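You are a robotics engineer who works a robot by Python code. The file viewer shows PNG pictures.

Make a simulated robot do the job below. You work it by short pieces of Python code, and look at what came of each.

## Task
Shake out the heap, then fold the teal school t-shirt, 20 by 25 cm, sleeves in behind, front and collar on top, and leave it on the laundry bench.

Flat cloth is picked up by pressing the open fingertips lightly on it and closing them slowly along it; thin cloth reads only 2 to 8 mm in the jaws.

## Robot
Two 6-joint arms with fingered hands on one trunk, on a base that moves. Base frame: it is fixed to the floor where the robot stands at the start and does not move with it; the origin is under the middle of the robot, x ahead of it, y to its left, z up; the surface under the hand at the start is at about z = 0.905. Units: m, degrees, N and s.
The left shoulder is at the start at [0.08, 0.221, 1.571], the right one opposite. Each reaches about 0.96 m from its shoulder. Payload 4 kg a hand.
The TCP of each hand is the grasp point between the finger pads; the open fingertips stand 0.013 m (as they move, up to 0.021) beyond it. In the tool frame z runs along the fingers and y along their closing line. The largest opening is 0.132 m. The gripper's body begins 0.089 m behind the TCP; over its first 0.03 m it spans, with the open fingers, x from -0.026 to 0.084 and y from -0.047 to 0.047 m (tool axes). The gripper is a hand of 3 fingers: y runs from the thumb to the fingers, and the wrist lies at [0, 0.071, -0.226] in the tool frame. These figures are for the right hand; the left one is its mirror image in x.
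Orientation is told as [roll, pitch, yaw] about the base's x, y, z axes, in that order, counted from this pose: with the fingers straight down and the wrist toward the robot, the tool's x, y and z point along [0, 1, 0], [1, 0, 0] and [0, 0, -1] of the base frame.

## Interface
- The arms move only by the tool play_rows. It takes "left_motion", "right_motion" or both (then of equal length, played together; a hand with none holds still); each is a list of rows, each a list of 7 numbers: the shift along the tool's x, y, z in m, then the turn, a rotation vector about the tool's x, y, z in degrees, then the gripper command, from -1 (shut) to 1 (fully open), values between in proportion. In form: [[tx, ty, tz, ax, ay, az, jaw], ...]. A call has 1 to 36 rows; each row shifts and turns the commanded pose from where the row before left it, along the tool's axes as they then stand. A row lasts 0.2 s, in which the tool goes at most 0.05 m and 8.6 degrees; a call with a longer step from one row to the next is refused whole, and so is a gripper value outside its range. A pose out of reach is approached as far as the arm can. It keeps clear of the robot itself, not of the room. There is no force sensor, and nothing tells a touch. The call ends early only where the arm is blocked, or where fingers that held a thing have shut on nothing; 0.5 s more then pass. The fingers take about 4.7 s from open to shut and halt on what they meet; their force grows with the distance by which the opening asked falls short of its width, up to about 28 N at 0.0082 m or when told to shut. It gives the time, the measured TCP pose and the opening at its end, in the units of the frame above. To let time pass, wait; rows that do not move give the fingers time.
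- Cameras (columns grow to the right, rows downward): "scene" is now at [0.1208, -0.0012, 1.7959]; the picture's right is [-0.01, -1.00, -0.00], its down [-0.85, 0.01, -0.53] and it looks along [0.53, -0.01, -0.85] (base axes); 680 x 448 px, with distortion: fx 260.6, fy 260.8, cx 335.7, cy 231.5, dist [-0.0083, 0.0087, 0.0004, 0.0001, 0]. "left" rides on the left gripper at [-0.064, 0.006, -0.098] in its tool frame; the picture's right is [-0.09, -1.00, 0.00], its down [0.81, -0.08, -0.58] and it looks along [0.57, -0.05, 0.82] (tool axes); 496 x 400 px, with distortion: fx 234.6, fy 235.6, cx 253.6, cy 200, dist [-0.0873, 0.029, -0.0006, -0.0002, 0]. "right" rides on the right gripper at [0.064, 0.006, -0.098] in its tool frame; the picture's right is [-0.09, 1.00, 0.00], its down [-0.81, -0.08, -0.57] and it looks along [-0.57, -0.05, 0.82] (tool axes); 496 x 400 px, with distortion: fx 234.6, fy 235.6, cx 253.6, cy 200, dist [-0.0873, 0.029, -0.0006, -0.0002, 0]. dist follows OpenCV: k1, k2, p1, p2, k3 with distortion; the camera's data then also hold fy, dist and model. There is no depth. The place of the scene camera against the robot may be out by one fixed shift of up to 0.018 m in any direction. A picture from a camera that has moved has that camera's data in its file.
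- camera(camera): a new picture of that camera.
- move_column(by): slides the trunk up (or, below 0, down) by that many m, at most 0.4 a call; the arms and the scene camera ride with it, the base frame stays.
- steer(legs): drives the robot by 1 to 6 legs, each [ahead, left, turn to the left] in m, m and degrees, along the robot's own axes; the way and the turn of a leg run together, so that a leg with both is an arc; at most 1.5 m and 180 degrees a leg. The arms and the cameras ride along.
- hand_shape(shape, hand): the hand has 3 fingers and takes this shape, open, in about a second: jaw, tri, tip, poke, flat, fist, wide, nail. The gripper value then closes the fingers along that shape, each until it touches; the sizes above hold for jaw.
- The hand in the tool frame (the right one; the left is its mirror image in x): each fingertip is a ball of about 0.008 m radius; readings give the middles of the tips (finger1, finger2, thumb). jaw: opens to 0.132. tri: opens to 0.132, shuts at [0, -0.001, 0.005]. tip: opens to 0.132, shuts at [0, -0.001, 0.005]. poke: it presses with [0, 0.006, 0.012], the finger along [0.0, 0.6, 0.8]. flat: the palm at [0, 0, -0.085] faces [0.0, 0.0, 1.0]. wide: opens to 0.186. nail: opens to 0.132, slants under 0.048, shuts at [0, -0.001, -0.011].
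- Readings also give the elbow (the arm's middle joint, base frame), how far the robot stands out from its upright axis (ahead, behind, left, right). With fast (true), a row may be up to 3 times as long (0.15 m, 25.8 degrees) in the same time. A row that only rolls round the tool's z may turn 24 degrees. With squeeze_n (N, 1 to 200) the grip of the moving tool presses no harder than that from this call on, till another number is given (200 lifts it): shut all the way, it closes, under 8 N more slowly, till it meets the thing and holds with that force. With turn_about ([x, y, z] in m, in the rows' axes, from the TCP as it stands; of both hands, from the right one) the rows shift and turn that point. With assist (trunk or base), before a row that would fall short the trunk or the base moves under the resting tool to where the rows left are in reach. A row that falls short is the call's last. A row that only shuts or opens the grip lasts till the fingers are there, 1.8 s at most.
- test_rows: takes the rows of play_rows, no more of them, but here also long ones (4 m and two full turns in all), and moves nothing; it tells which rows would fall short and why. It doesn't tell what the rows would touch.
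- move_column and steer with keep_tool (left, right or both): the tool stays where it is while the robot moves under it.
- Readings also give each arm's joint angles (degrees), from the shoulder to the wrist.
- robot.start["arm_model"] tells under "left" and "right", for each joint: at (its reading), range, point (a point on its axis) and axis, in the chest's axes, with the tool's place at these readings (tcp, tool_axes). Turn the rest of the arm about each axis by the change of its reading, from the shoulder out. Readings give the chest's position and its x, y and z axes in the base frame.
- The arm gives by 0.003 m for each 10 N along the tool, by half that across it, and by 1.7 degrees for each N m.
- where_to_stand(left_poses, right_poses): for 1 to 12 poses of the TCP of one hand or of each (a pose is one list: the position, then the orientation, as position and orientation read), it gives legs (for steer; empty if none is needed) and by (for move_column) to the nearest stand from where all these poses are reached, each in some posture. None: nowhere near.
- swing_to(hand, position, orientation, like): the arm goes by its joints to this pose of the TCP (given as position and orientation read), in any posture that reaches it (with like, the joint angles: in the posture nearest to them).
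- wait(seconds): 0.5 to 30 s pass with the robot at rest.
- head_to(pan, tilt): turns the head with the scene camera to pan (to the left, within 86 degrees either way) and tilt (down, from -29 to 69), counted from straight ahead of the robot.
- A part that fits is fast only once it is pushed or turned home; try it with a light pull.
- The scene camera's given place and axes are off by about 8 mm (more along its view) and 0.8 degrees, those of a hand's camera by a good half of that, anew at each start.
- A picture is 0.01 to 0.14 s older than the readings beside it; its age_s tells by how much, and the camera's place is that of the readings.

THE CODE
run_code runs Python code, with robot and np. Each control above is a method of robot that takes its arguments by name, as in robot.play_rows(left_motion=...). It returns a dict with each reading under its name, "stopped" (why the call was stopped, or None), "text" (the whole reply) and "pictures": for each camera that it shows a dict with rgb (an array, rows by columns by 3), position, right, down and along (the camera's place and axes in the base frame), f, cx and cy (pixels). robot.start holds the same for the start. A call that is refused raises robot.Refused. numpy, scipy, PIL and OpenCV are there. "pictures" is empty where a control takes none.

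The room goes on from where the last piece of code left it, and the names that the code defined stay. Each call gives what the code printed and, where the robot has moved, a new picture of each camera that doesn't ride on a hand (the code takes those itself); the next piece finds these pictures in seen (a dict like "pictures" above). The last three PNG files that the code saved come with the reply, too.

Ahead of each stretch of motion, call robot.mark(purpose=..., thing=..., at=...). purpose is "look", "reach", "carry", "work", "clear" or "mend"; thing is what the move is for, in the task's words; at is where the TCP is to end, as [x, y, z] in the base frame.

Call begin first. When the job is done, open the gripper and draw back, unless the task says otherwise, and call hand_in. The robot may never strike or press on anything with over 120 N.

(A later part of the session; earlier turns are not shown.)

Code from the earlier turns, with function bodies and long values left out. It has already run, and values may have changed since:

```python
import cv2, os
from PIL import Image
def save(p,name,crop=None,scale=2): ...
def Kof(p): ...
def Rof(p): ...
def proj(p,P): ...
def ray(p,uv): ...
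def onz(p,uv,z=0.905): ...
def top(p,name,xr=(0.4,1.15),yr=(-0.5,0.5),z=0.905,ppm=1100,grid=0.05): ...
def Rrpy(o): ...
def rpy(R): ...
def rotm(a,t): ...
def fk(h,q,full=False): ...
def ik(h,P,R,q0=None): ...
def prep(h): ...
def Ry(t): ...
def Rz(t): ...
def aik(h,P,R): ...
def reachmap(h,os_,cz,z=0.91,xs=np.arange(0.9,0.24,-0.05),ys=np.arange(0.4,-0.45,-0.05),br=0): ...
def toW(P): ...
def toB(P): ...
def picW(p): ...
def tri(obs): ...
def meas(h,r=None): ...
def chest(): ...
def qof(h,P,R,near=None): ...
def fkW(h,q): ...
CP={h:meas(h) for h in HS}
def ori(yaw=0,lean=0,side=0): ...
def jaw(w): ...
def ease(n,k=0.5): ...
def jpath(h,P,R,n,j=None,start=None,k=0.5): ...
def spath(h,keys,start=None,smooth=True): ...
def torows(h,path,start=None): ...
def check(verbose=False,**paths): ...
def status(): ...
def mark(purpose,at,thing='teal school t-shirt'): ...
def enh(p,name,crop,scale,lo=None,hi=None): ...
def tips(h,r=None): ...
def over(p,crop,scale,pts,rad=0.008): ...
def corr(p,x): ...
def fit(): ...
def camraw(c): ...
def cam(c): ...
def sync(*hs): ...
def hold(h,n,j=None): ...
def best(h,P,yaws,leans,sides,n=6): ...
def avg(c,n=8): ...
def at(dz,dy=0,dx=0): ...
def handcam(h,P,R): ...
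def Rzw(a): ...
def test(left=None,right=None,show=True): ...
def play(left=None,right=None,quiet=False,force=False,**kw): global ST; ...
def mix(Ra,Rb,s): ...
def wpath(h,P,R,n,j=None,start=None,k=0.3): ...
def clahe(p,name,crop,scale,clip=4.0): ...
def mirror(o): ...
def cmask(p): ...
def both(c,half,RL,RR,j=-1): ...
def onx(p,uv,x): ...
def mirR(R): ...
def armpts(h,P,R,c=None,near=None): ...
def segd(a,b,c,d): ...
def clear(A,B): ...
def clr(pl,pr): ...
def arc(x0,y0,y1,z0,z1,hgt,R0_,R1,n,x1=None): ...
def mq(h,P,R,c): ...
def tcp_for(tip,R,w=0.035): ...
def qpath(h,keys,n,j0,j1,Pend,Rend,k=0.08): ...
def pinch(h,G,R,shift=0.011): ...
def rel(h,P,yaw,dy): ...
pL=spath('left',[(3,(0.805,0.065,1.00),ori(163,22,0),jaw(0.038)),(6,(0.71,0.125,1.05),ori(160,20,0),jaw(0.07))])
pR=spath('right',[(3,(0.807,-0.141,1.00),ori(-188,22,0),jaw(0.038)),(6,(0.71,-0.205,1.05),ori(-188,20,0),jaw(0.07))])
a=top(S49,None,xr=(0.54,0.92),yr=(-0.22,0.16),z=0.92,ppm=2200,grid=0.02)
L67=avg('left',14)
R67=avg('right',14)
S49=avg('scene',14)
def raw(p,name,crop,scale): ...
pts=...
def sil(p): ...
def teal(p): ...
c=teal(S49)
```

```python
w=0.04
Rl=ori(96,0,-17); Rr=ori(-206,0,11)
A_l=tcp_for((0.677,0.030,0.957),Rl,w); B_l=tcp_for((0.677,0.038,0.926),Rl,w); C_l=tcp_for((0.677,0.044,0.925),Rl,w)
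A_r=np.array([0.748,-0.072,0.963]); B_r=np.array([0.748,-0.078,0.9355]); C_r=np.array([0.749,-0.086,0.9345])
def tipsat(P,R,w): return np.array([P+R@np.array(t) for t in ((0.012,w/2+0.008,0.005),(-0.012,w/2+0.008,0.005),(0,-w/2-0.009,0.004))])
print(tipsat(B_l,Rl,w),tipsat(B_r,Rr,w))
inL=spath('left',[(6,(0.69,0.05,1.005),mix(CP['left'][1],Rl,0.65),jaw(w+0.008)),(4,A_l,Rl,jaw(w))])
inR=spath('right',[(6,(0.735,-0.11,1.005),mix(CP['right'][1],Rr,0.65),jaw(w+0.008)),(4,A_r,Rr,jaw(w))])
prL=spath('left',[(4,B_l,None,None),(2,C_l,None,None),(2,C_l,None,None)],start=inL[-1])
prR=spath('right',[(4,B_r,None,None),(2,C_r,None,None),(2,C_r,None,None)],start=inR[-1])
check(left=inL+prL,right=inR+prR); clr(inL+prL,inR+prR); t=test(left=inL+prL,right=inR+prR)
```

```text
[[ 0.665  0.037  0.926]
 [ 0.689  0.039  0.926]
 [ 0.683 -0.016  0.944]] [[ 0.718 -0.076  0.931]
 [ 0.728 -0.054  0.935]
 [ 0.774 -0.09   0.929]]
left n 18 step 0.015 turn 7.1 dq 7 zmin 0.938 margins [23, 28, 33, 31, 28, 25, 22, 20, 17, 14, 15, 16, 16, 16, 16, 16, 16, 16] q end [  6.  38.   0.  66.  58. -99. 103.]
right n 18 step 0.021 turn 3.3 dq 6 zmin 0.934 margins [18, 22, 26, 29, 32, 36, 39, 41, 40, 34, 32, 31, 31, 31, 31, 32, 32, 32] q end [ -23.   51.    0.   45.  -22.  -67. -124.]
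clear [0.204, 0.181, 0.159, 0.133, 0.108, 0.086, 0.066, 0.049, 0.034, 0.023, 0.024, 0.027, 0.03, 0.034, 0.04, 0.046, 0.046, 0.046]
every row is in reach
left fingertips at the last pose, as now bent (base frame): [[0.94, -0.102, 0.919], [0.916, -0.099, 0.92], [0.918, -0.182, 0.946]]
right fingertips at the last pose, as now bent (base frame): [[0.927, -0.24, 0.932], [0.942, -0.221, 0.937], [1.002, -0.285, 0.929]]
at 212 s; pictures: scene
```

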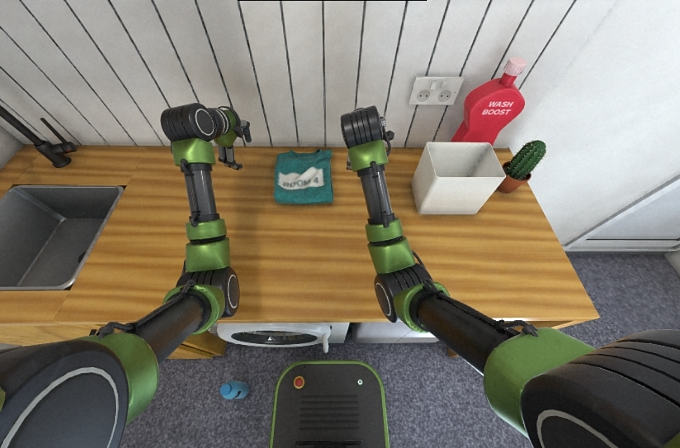

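```python
mark('work',C_r,thing='top of the folded teal school t-shirt')
play(left=inL+prL,right=inR+prR)
print(tips('left'),tips('right'))
S50=avg('scene',4); L68=cam('left'); R68=cam('right')
outL=spath('left',[(3,C_l+[0,0.003,0.04],None,jaw(w+0.004)),(8,(0.66,0.13,1.06),ori(112,15,-12),jaw(0.085))])
outR=spath('right',[(3,C_r+[0,-0.003,0.04],None,jaw(w+0.004)),(8,(0.69,-0.205,1.06),ori(-192,18,4),jaw(0.085))])
check(left=outL,right=outR)
mark('clear',outR[-1][0])
play(left=outL,right=outR)
L69=avg('left',12); R69=avg('right',12); S51=avg('scene',12)
raw(S51,'c.png',(260,140,350,215),10)
Image.fromarray(np.hstack([top(p,None,xr=(0.58,0.92),yr=(-0.17,0.09),z=0.92,ppm=2400,grid=0.02) for p in (L69,R69)])).save('b.png')
Image.fromarray(np.vstack([np.hstack([L68['rgb'],R68['rgb']]),np.hstack([L69['rgb'],R69['rgb']])])).save('a.png')
```

```text
left P [0.68  0.019 0.937] rpy [ 2.1 17.2 96.5] open 0.041 err [-0.    -0.    -0.001] 0.4deg q [6.3, 36.6, 0.0, 67.9, 58.3, -99.2, 103.6]
right P [ 0.749 -0.087  0.936] rpy [-10.   -4.6 154.3] open 0.0401 err [ 0.    -0.001  0.001] 0.3deg q [-22.9, 49.8, 0.0, 49.1, -21.9, -69.1, -124.9]
t 215.8 stopped None chest [ 0.003 -0.134  1.364]
[[ 0.689  0.044  0.924]
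 [ 0.665  0.043  0.924]
 [ 0.682 -0.01   0.942]] [[ 0.719 -0.084  0.931]
 [ 0.73  -0.063  0.935]
 [ 0.775 -0.099  0.93 ]]
left n 11 step 0.024 turn 2.7 dq 4 zmin 0.952 margins [15, 14, 13, 13, 14, 14, 14, 14, 14, 14, 14] q end [  17.   32.    0.   97.   56. -100.  119.]
right n 11 step 0.028 turn 3.1 dq 7 zmin 0.948 margins [34, 36, 38, 41, 40, 37, 34, 30, 27, 23, 19] q end [ -17.   30.    0.  102.  -21.  -77. -153.]
left P [0.66  0.13  1.058] rpy [ -8.8  17.  112.4] open 0.0849 err [-0.     0.    -0.002] 0.7deg q [17.1, 31.9, 0.0, 97.5, 56.8, -100.9, 119.8]
right P [ 0.689 -0.206  1.061] rpy [ -7.9  16.9 166. ] open 0.0846 err [-0.001 -0.001  0.001] 0.3deg q [-17.7, 29.1, 0.0, 103.1, -21.0, -78.0, -152.6]
t 218.6 stopped None chest [ 0.002 -0.134  1.364]
at 219 s; pictures: scene, c.png, b.png, a.png
```

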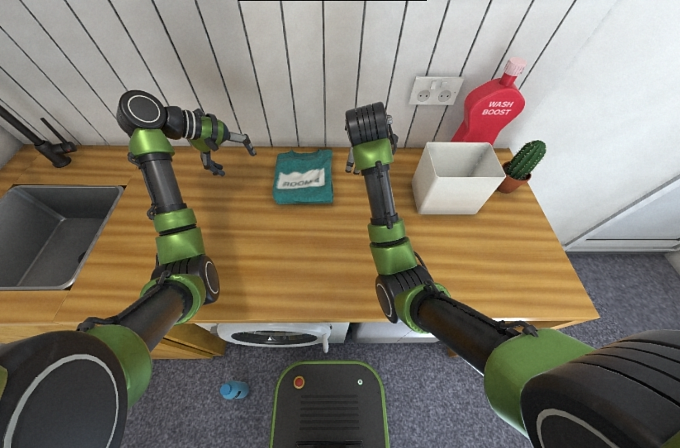

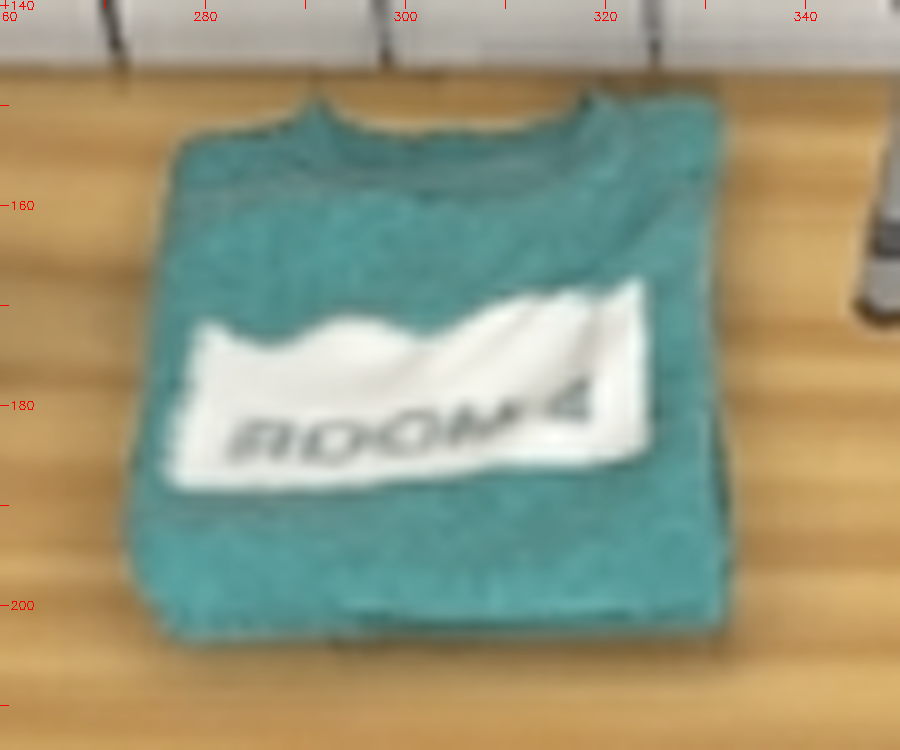

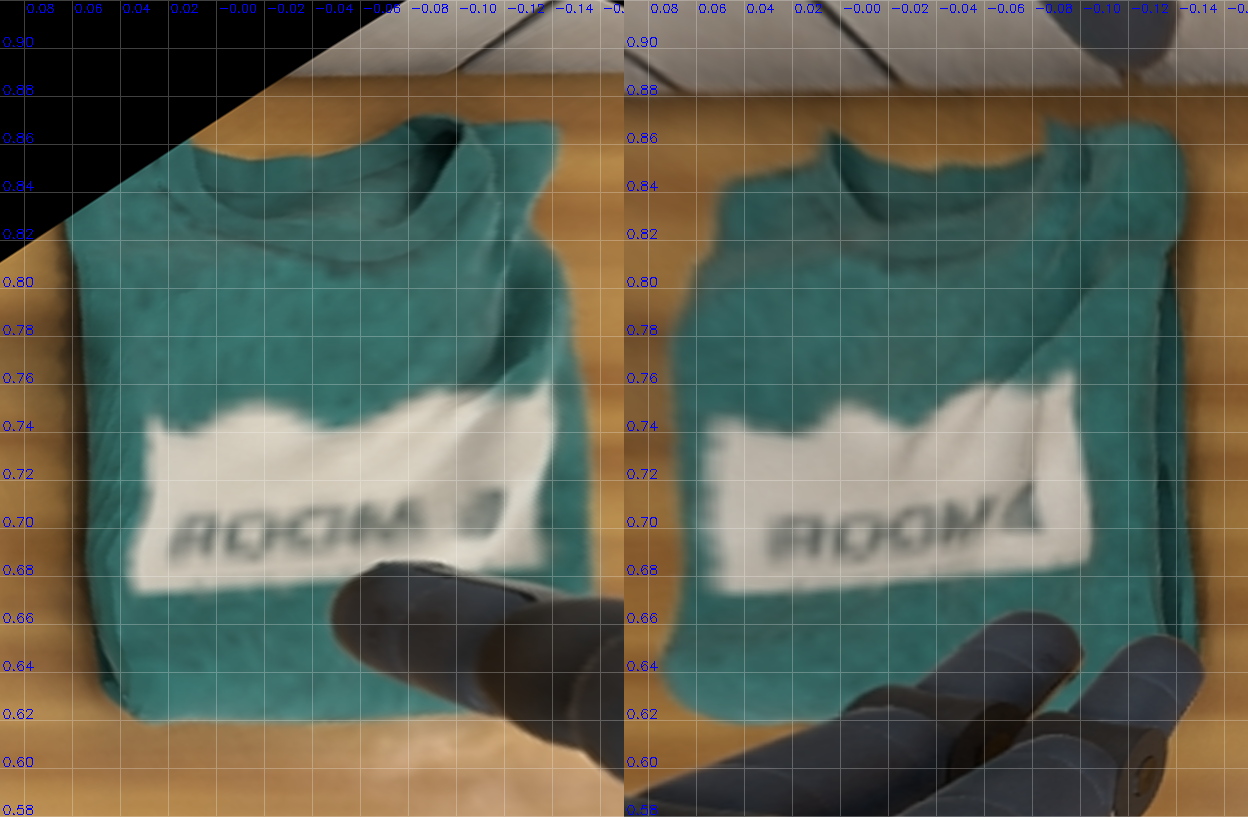

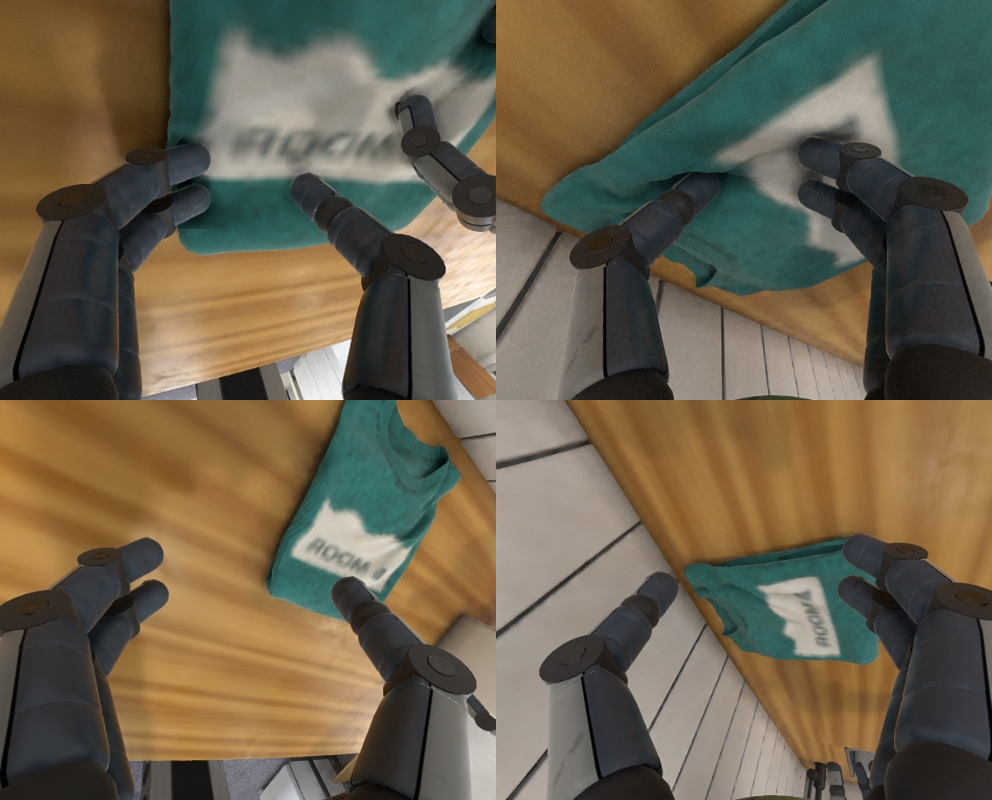

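```python
def outline(p,z):
    im=top(p,None,xr=(0.56,0.90),yr=(-0.19,0.11),z=z,ppm=2000,grid=0).astype(float)
    m=(im[...,1]>im[...,0]*1.0).astype(np.uint8); m[:int((0.90-0.879)*2000)]=0
    m=cv2.morphologyEx(m,cv2.MORPH_OPEN,np.ones((3,3)))
    c,_=cv2.findContours(m,cv2.RETR_EXTERNAL,cv2.CHAIN_APPROX_NONE); c=max(c,key=cv2.contourArea); r=cv2.minAreaRect(c)
    return np.array(r[1])/2000,r[2],cv2.contourArea(c)/(r[1][0]*r[1][1])
for z in (0.914,0.92): print(z,outline(S51,z))
def at(p,x,y,z=0.92): return proj(p,np.array([[x,y,z]]))[0]
for k,(l,r) in {'BL':((0.673,0.036),(0.673,0.056)),'TL':((0.746,0.028),(0.746,0.057)),'TR':((0.762,-0.139),(0.766,-0.097)),'BR':((0.683,-0.136),(0.685,-0.104)),'peak':((0.758,-0.095),(0.760,-0.06)),'hump':((0.752,-0.018),(0.752,-0.003))}.items():
    print(k,*tri([(L69,at(L69,*l)),(R69,at(R69,*r))]))
first=robot.start['pictures']['scene']['rgb']
Image.fromarray(np.vstack([cv2.resize(first,None,fx=1.5,fy=1.5),cv2.resize(S51['rgb'],None,fx=1.5,fy=1.5)])).save('a.png')
```

```text
0.914 (array([0.255, 0.202]), 88.85424041748047, 0.9132735119385679)
0.92 (array([0.252, 0.2  ]), 88.91908264160156, 0.9125728012172085)
BL [0.673 0.042 0.93 ] [0.0009, 0.0009]
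TL [0.741 0.037 0.934] [0.0014, 0.0014]
TR [ 0.756 -0.112  0.94 ] [0.0003, 0.0003]
BR [ 0.683 -0.115  0.935] [0.0006, 0.0006]
peak [ 0.752 -0.075  0.937] [0.0008, 0.0008]
hump [ 0.749 -0.012  0.927] [0.0007, 0.0007]
at 219 s; pictures: a.png
```

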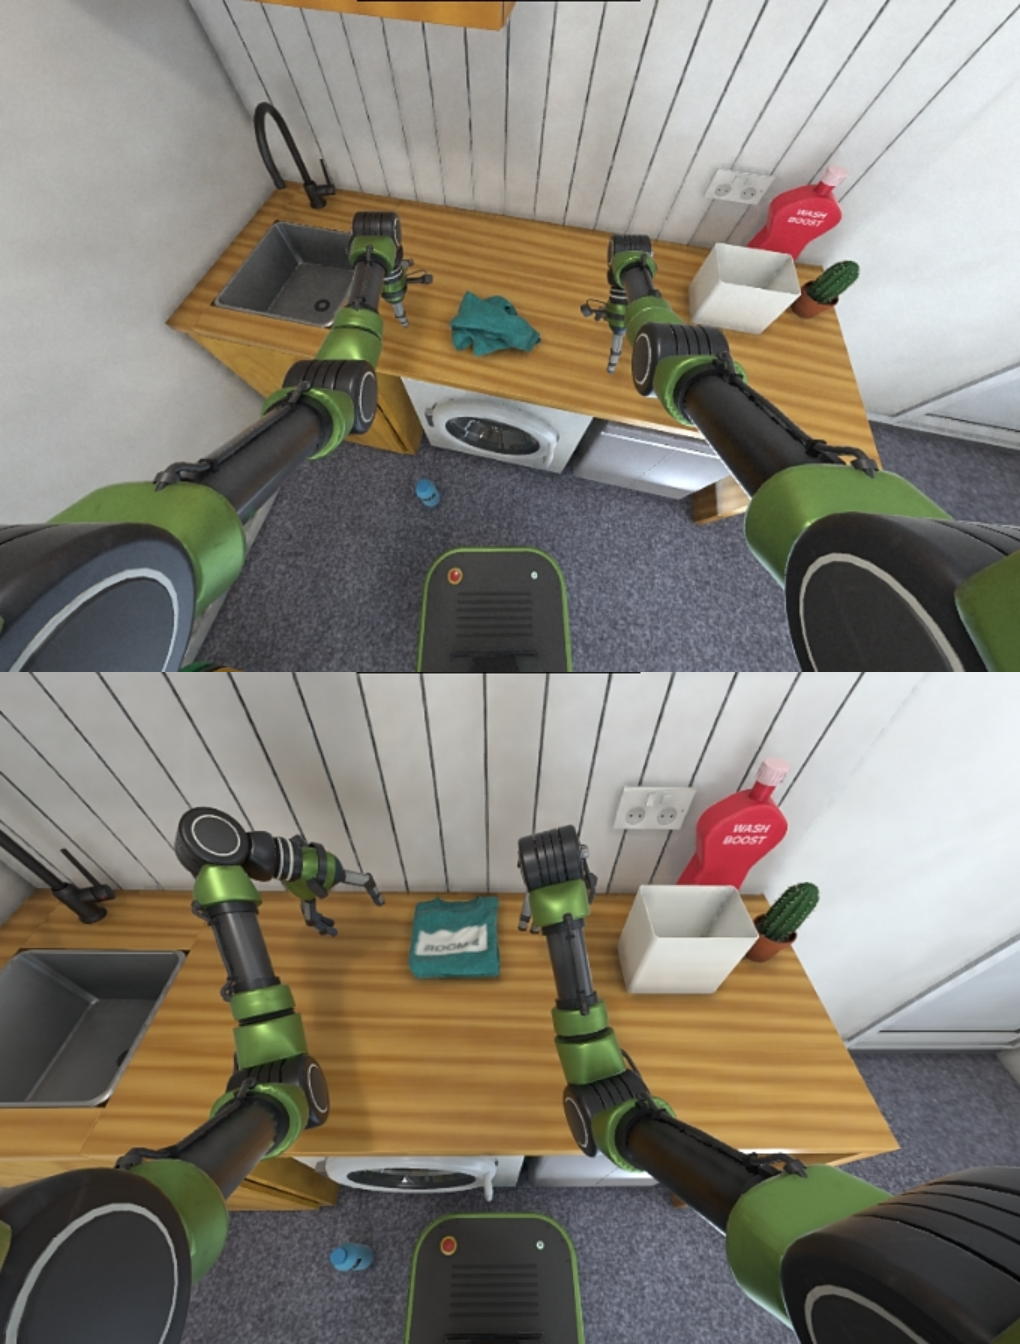

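```python
fL=spath('left',[(9,(0.575,0.155,1.075),ori(114,22,-12),1.0)])
fR=spath('right',[(9,(0.585,-0.215,1.075),ori(-194,24,4),1.0)])
check(left=fL,right=fR)
mark('clear',fR[-1][0])
play(left=fL,right=fR)
S52=avg('scene',10); raw(S52,'c.png',(260,140,350,215),10)
print(outline(S52,0.917))
```

```text
left n 9 step 0.010 turn 0.8 dq 3 zmin 1.062 margins [14, 14, 13, 13, 13, 13, 12, 12, 12] q end [  24.   21.    0.  117.   62. -103.  122.]
right n 9 step 0.012 turn 0.7 dq 3 zmin 1.062 margins [19, 19, 20, 20, 20, 20, 20, 21, 21] q end [ -22.   15.    0.  125.  -27.  -82. -150.]
left P [0.575 0.155 1.074] rpy [-15.5  19.8 113.7] open 0.1316 err [ 0.     0.    -0.001] 0.1deg q [24.2, 20.2, 0.0, 118.3, 61.6, -103.0, 121.7]
right P [ 0.584 -0.216  1.076] rpy [-10.4  22.3 163.1] open 0.132 err [-0.001 -0.001  0.001] 0.2deg q [-22.4, 15.0, 0.0, 126.5, -27.1, -82.7, -150.6]
t 221.0 stopped None chest [ 0.001 -0.134  1.364]
(array([0.253, 0.201]), 88.46839904785156, 0.9130128953866662)
at 221 s; pictures: scene, c.png
```

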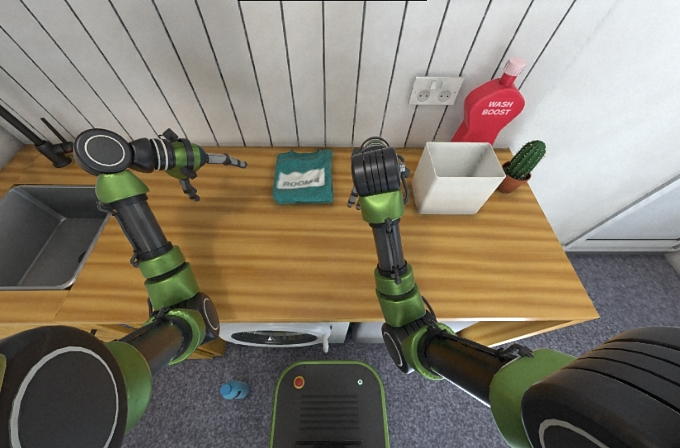

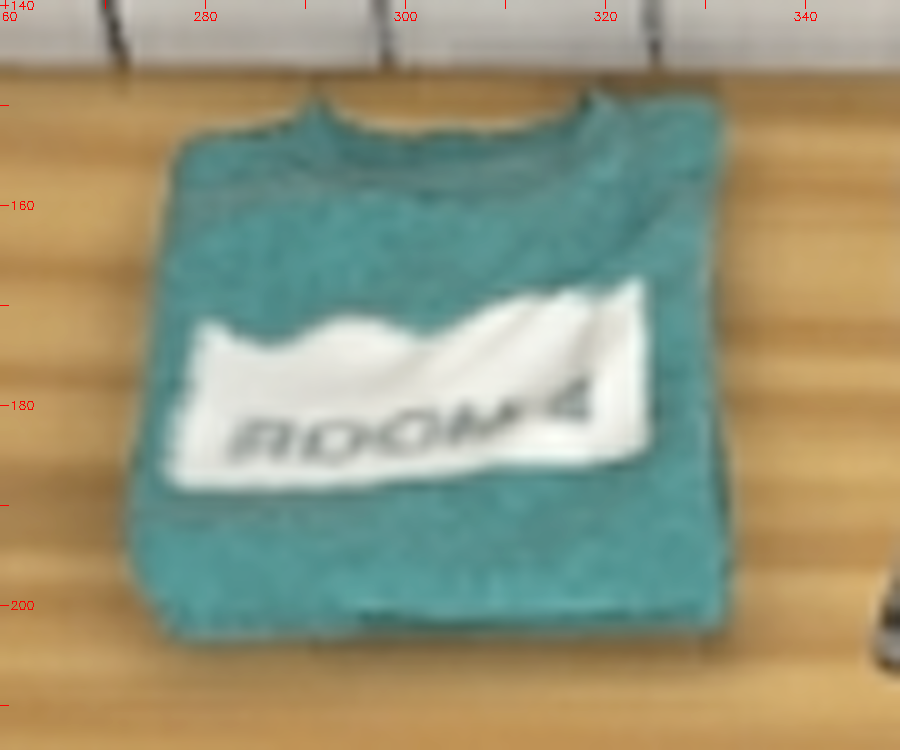

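Request:
hand_in()

```text
Handed in.
```

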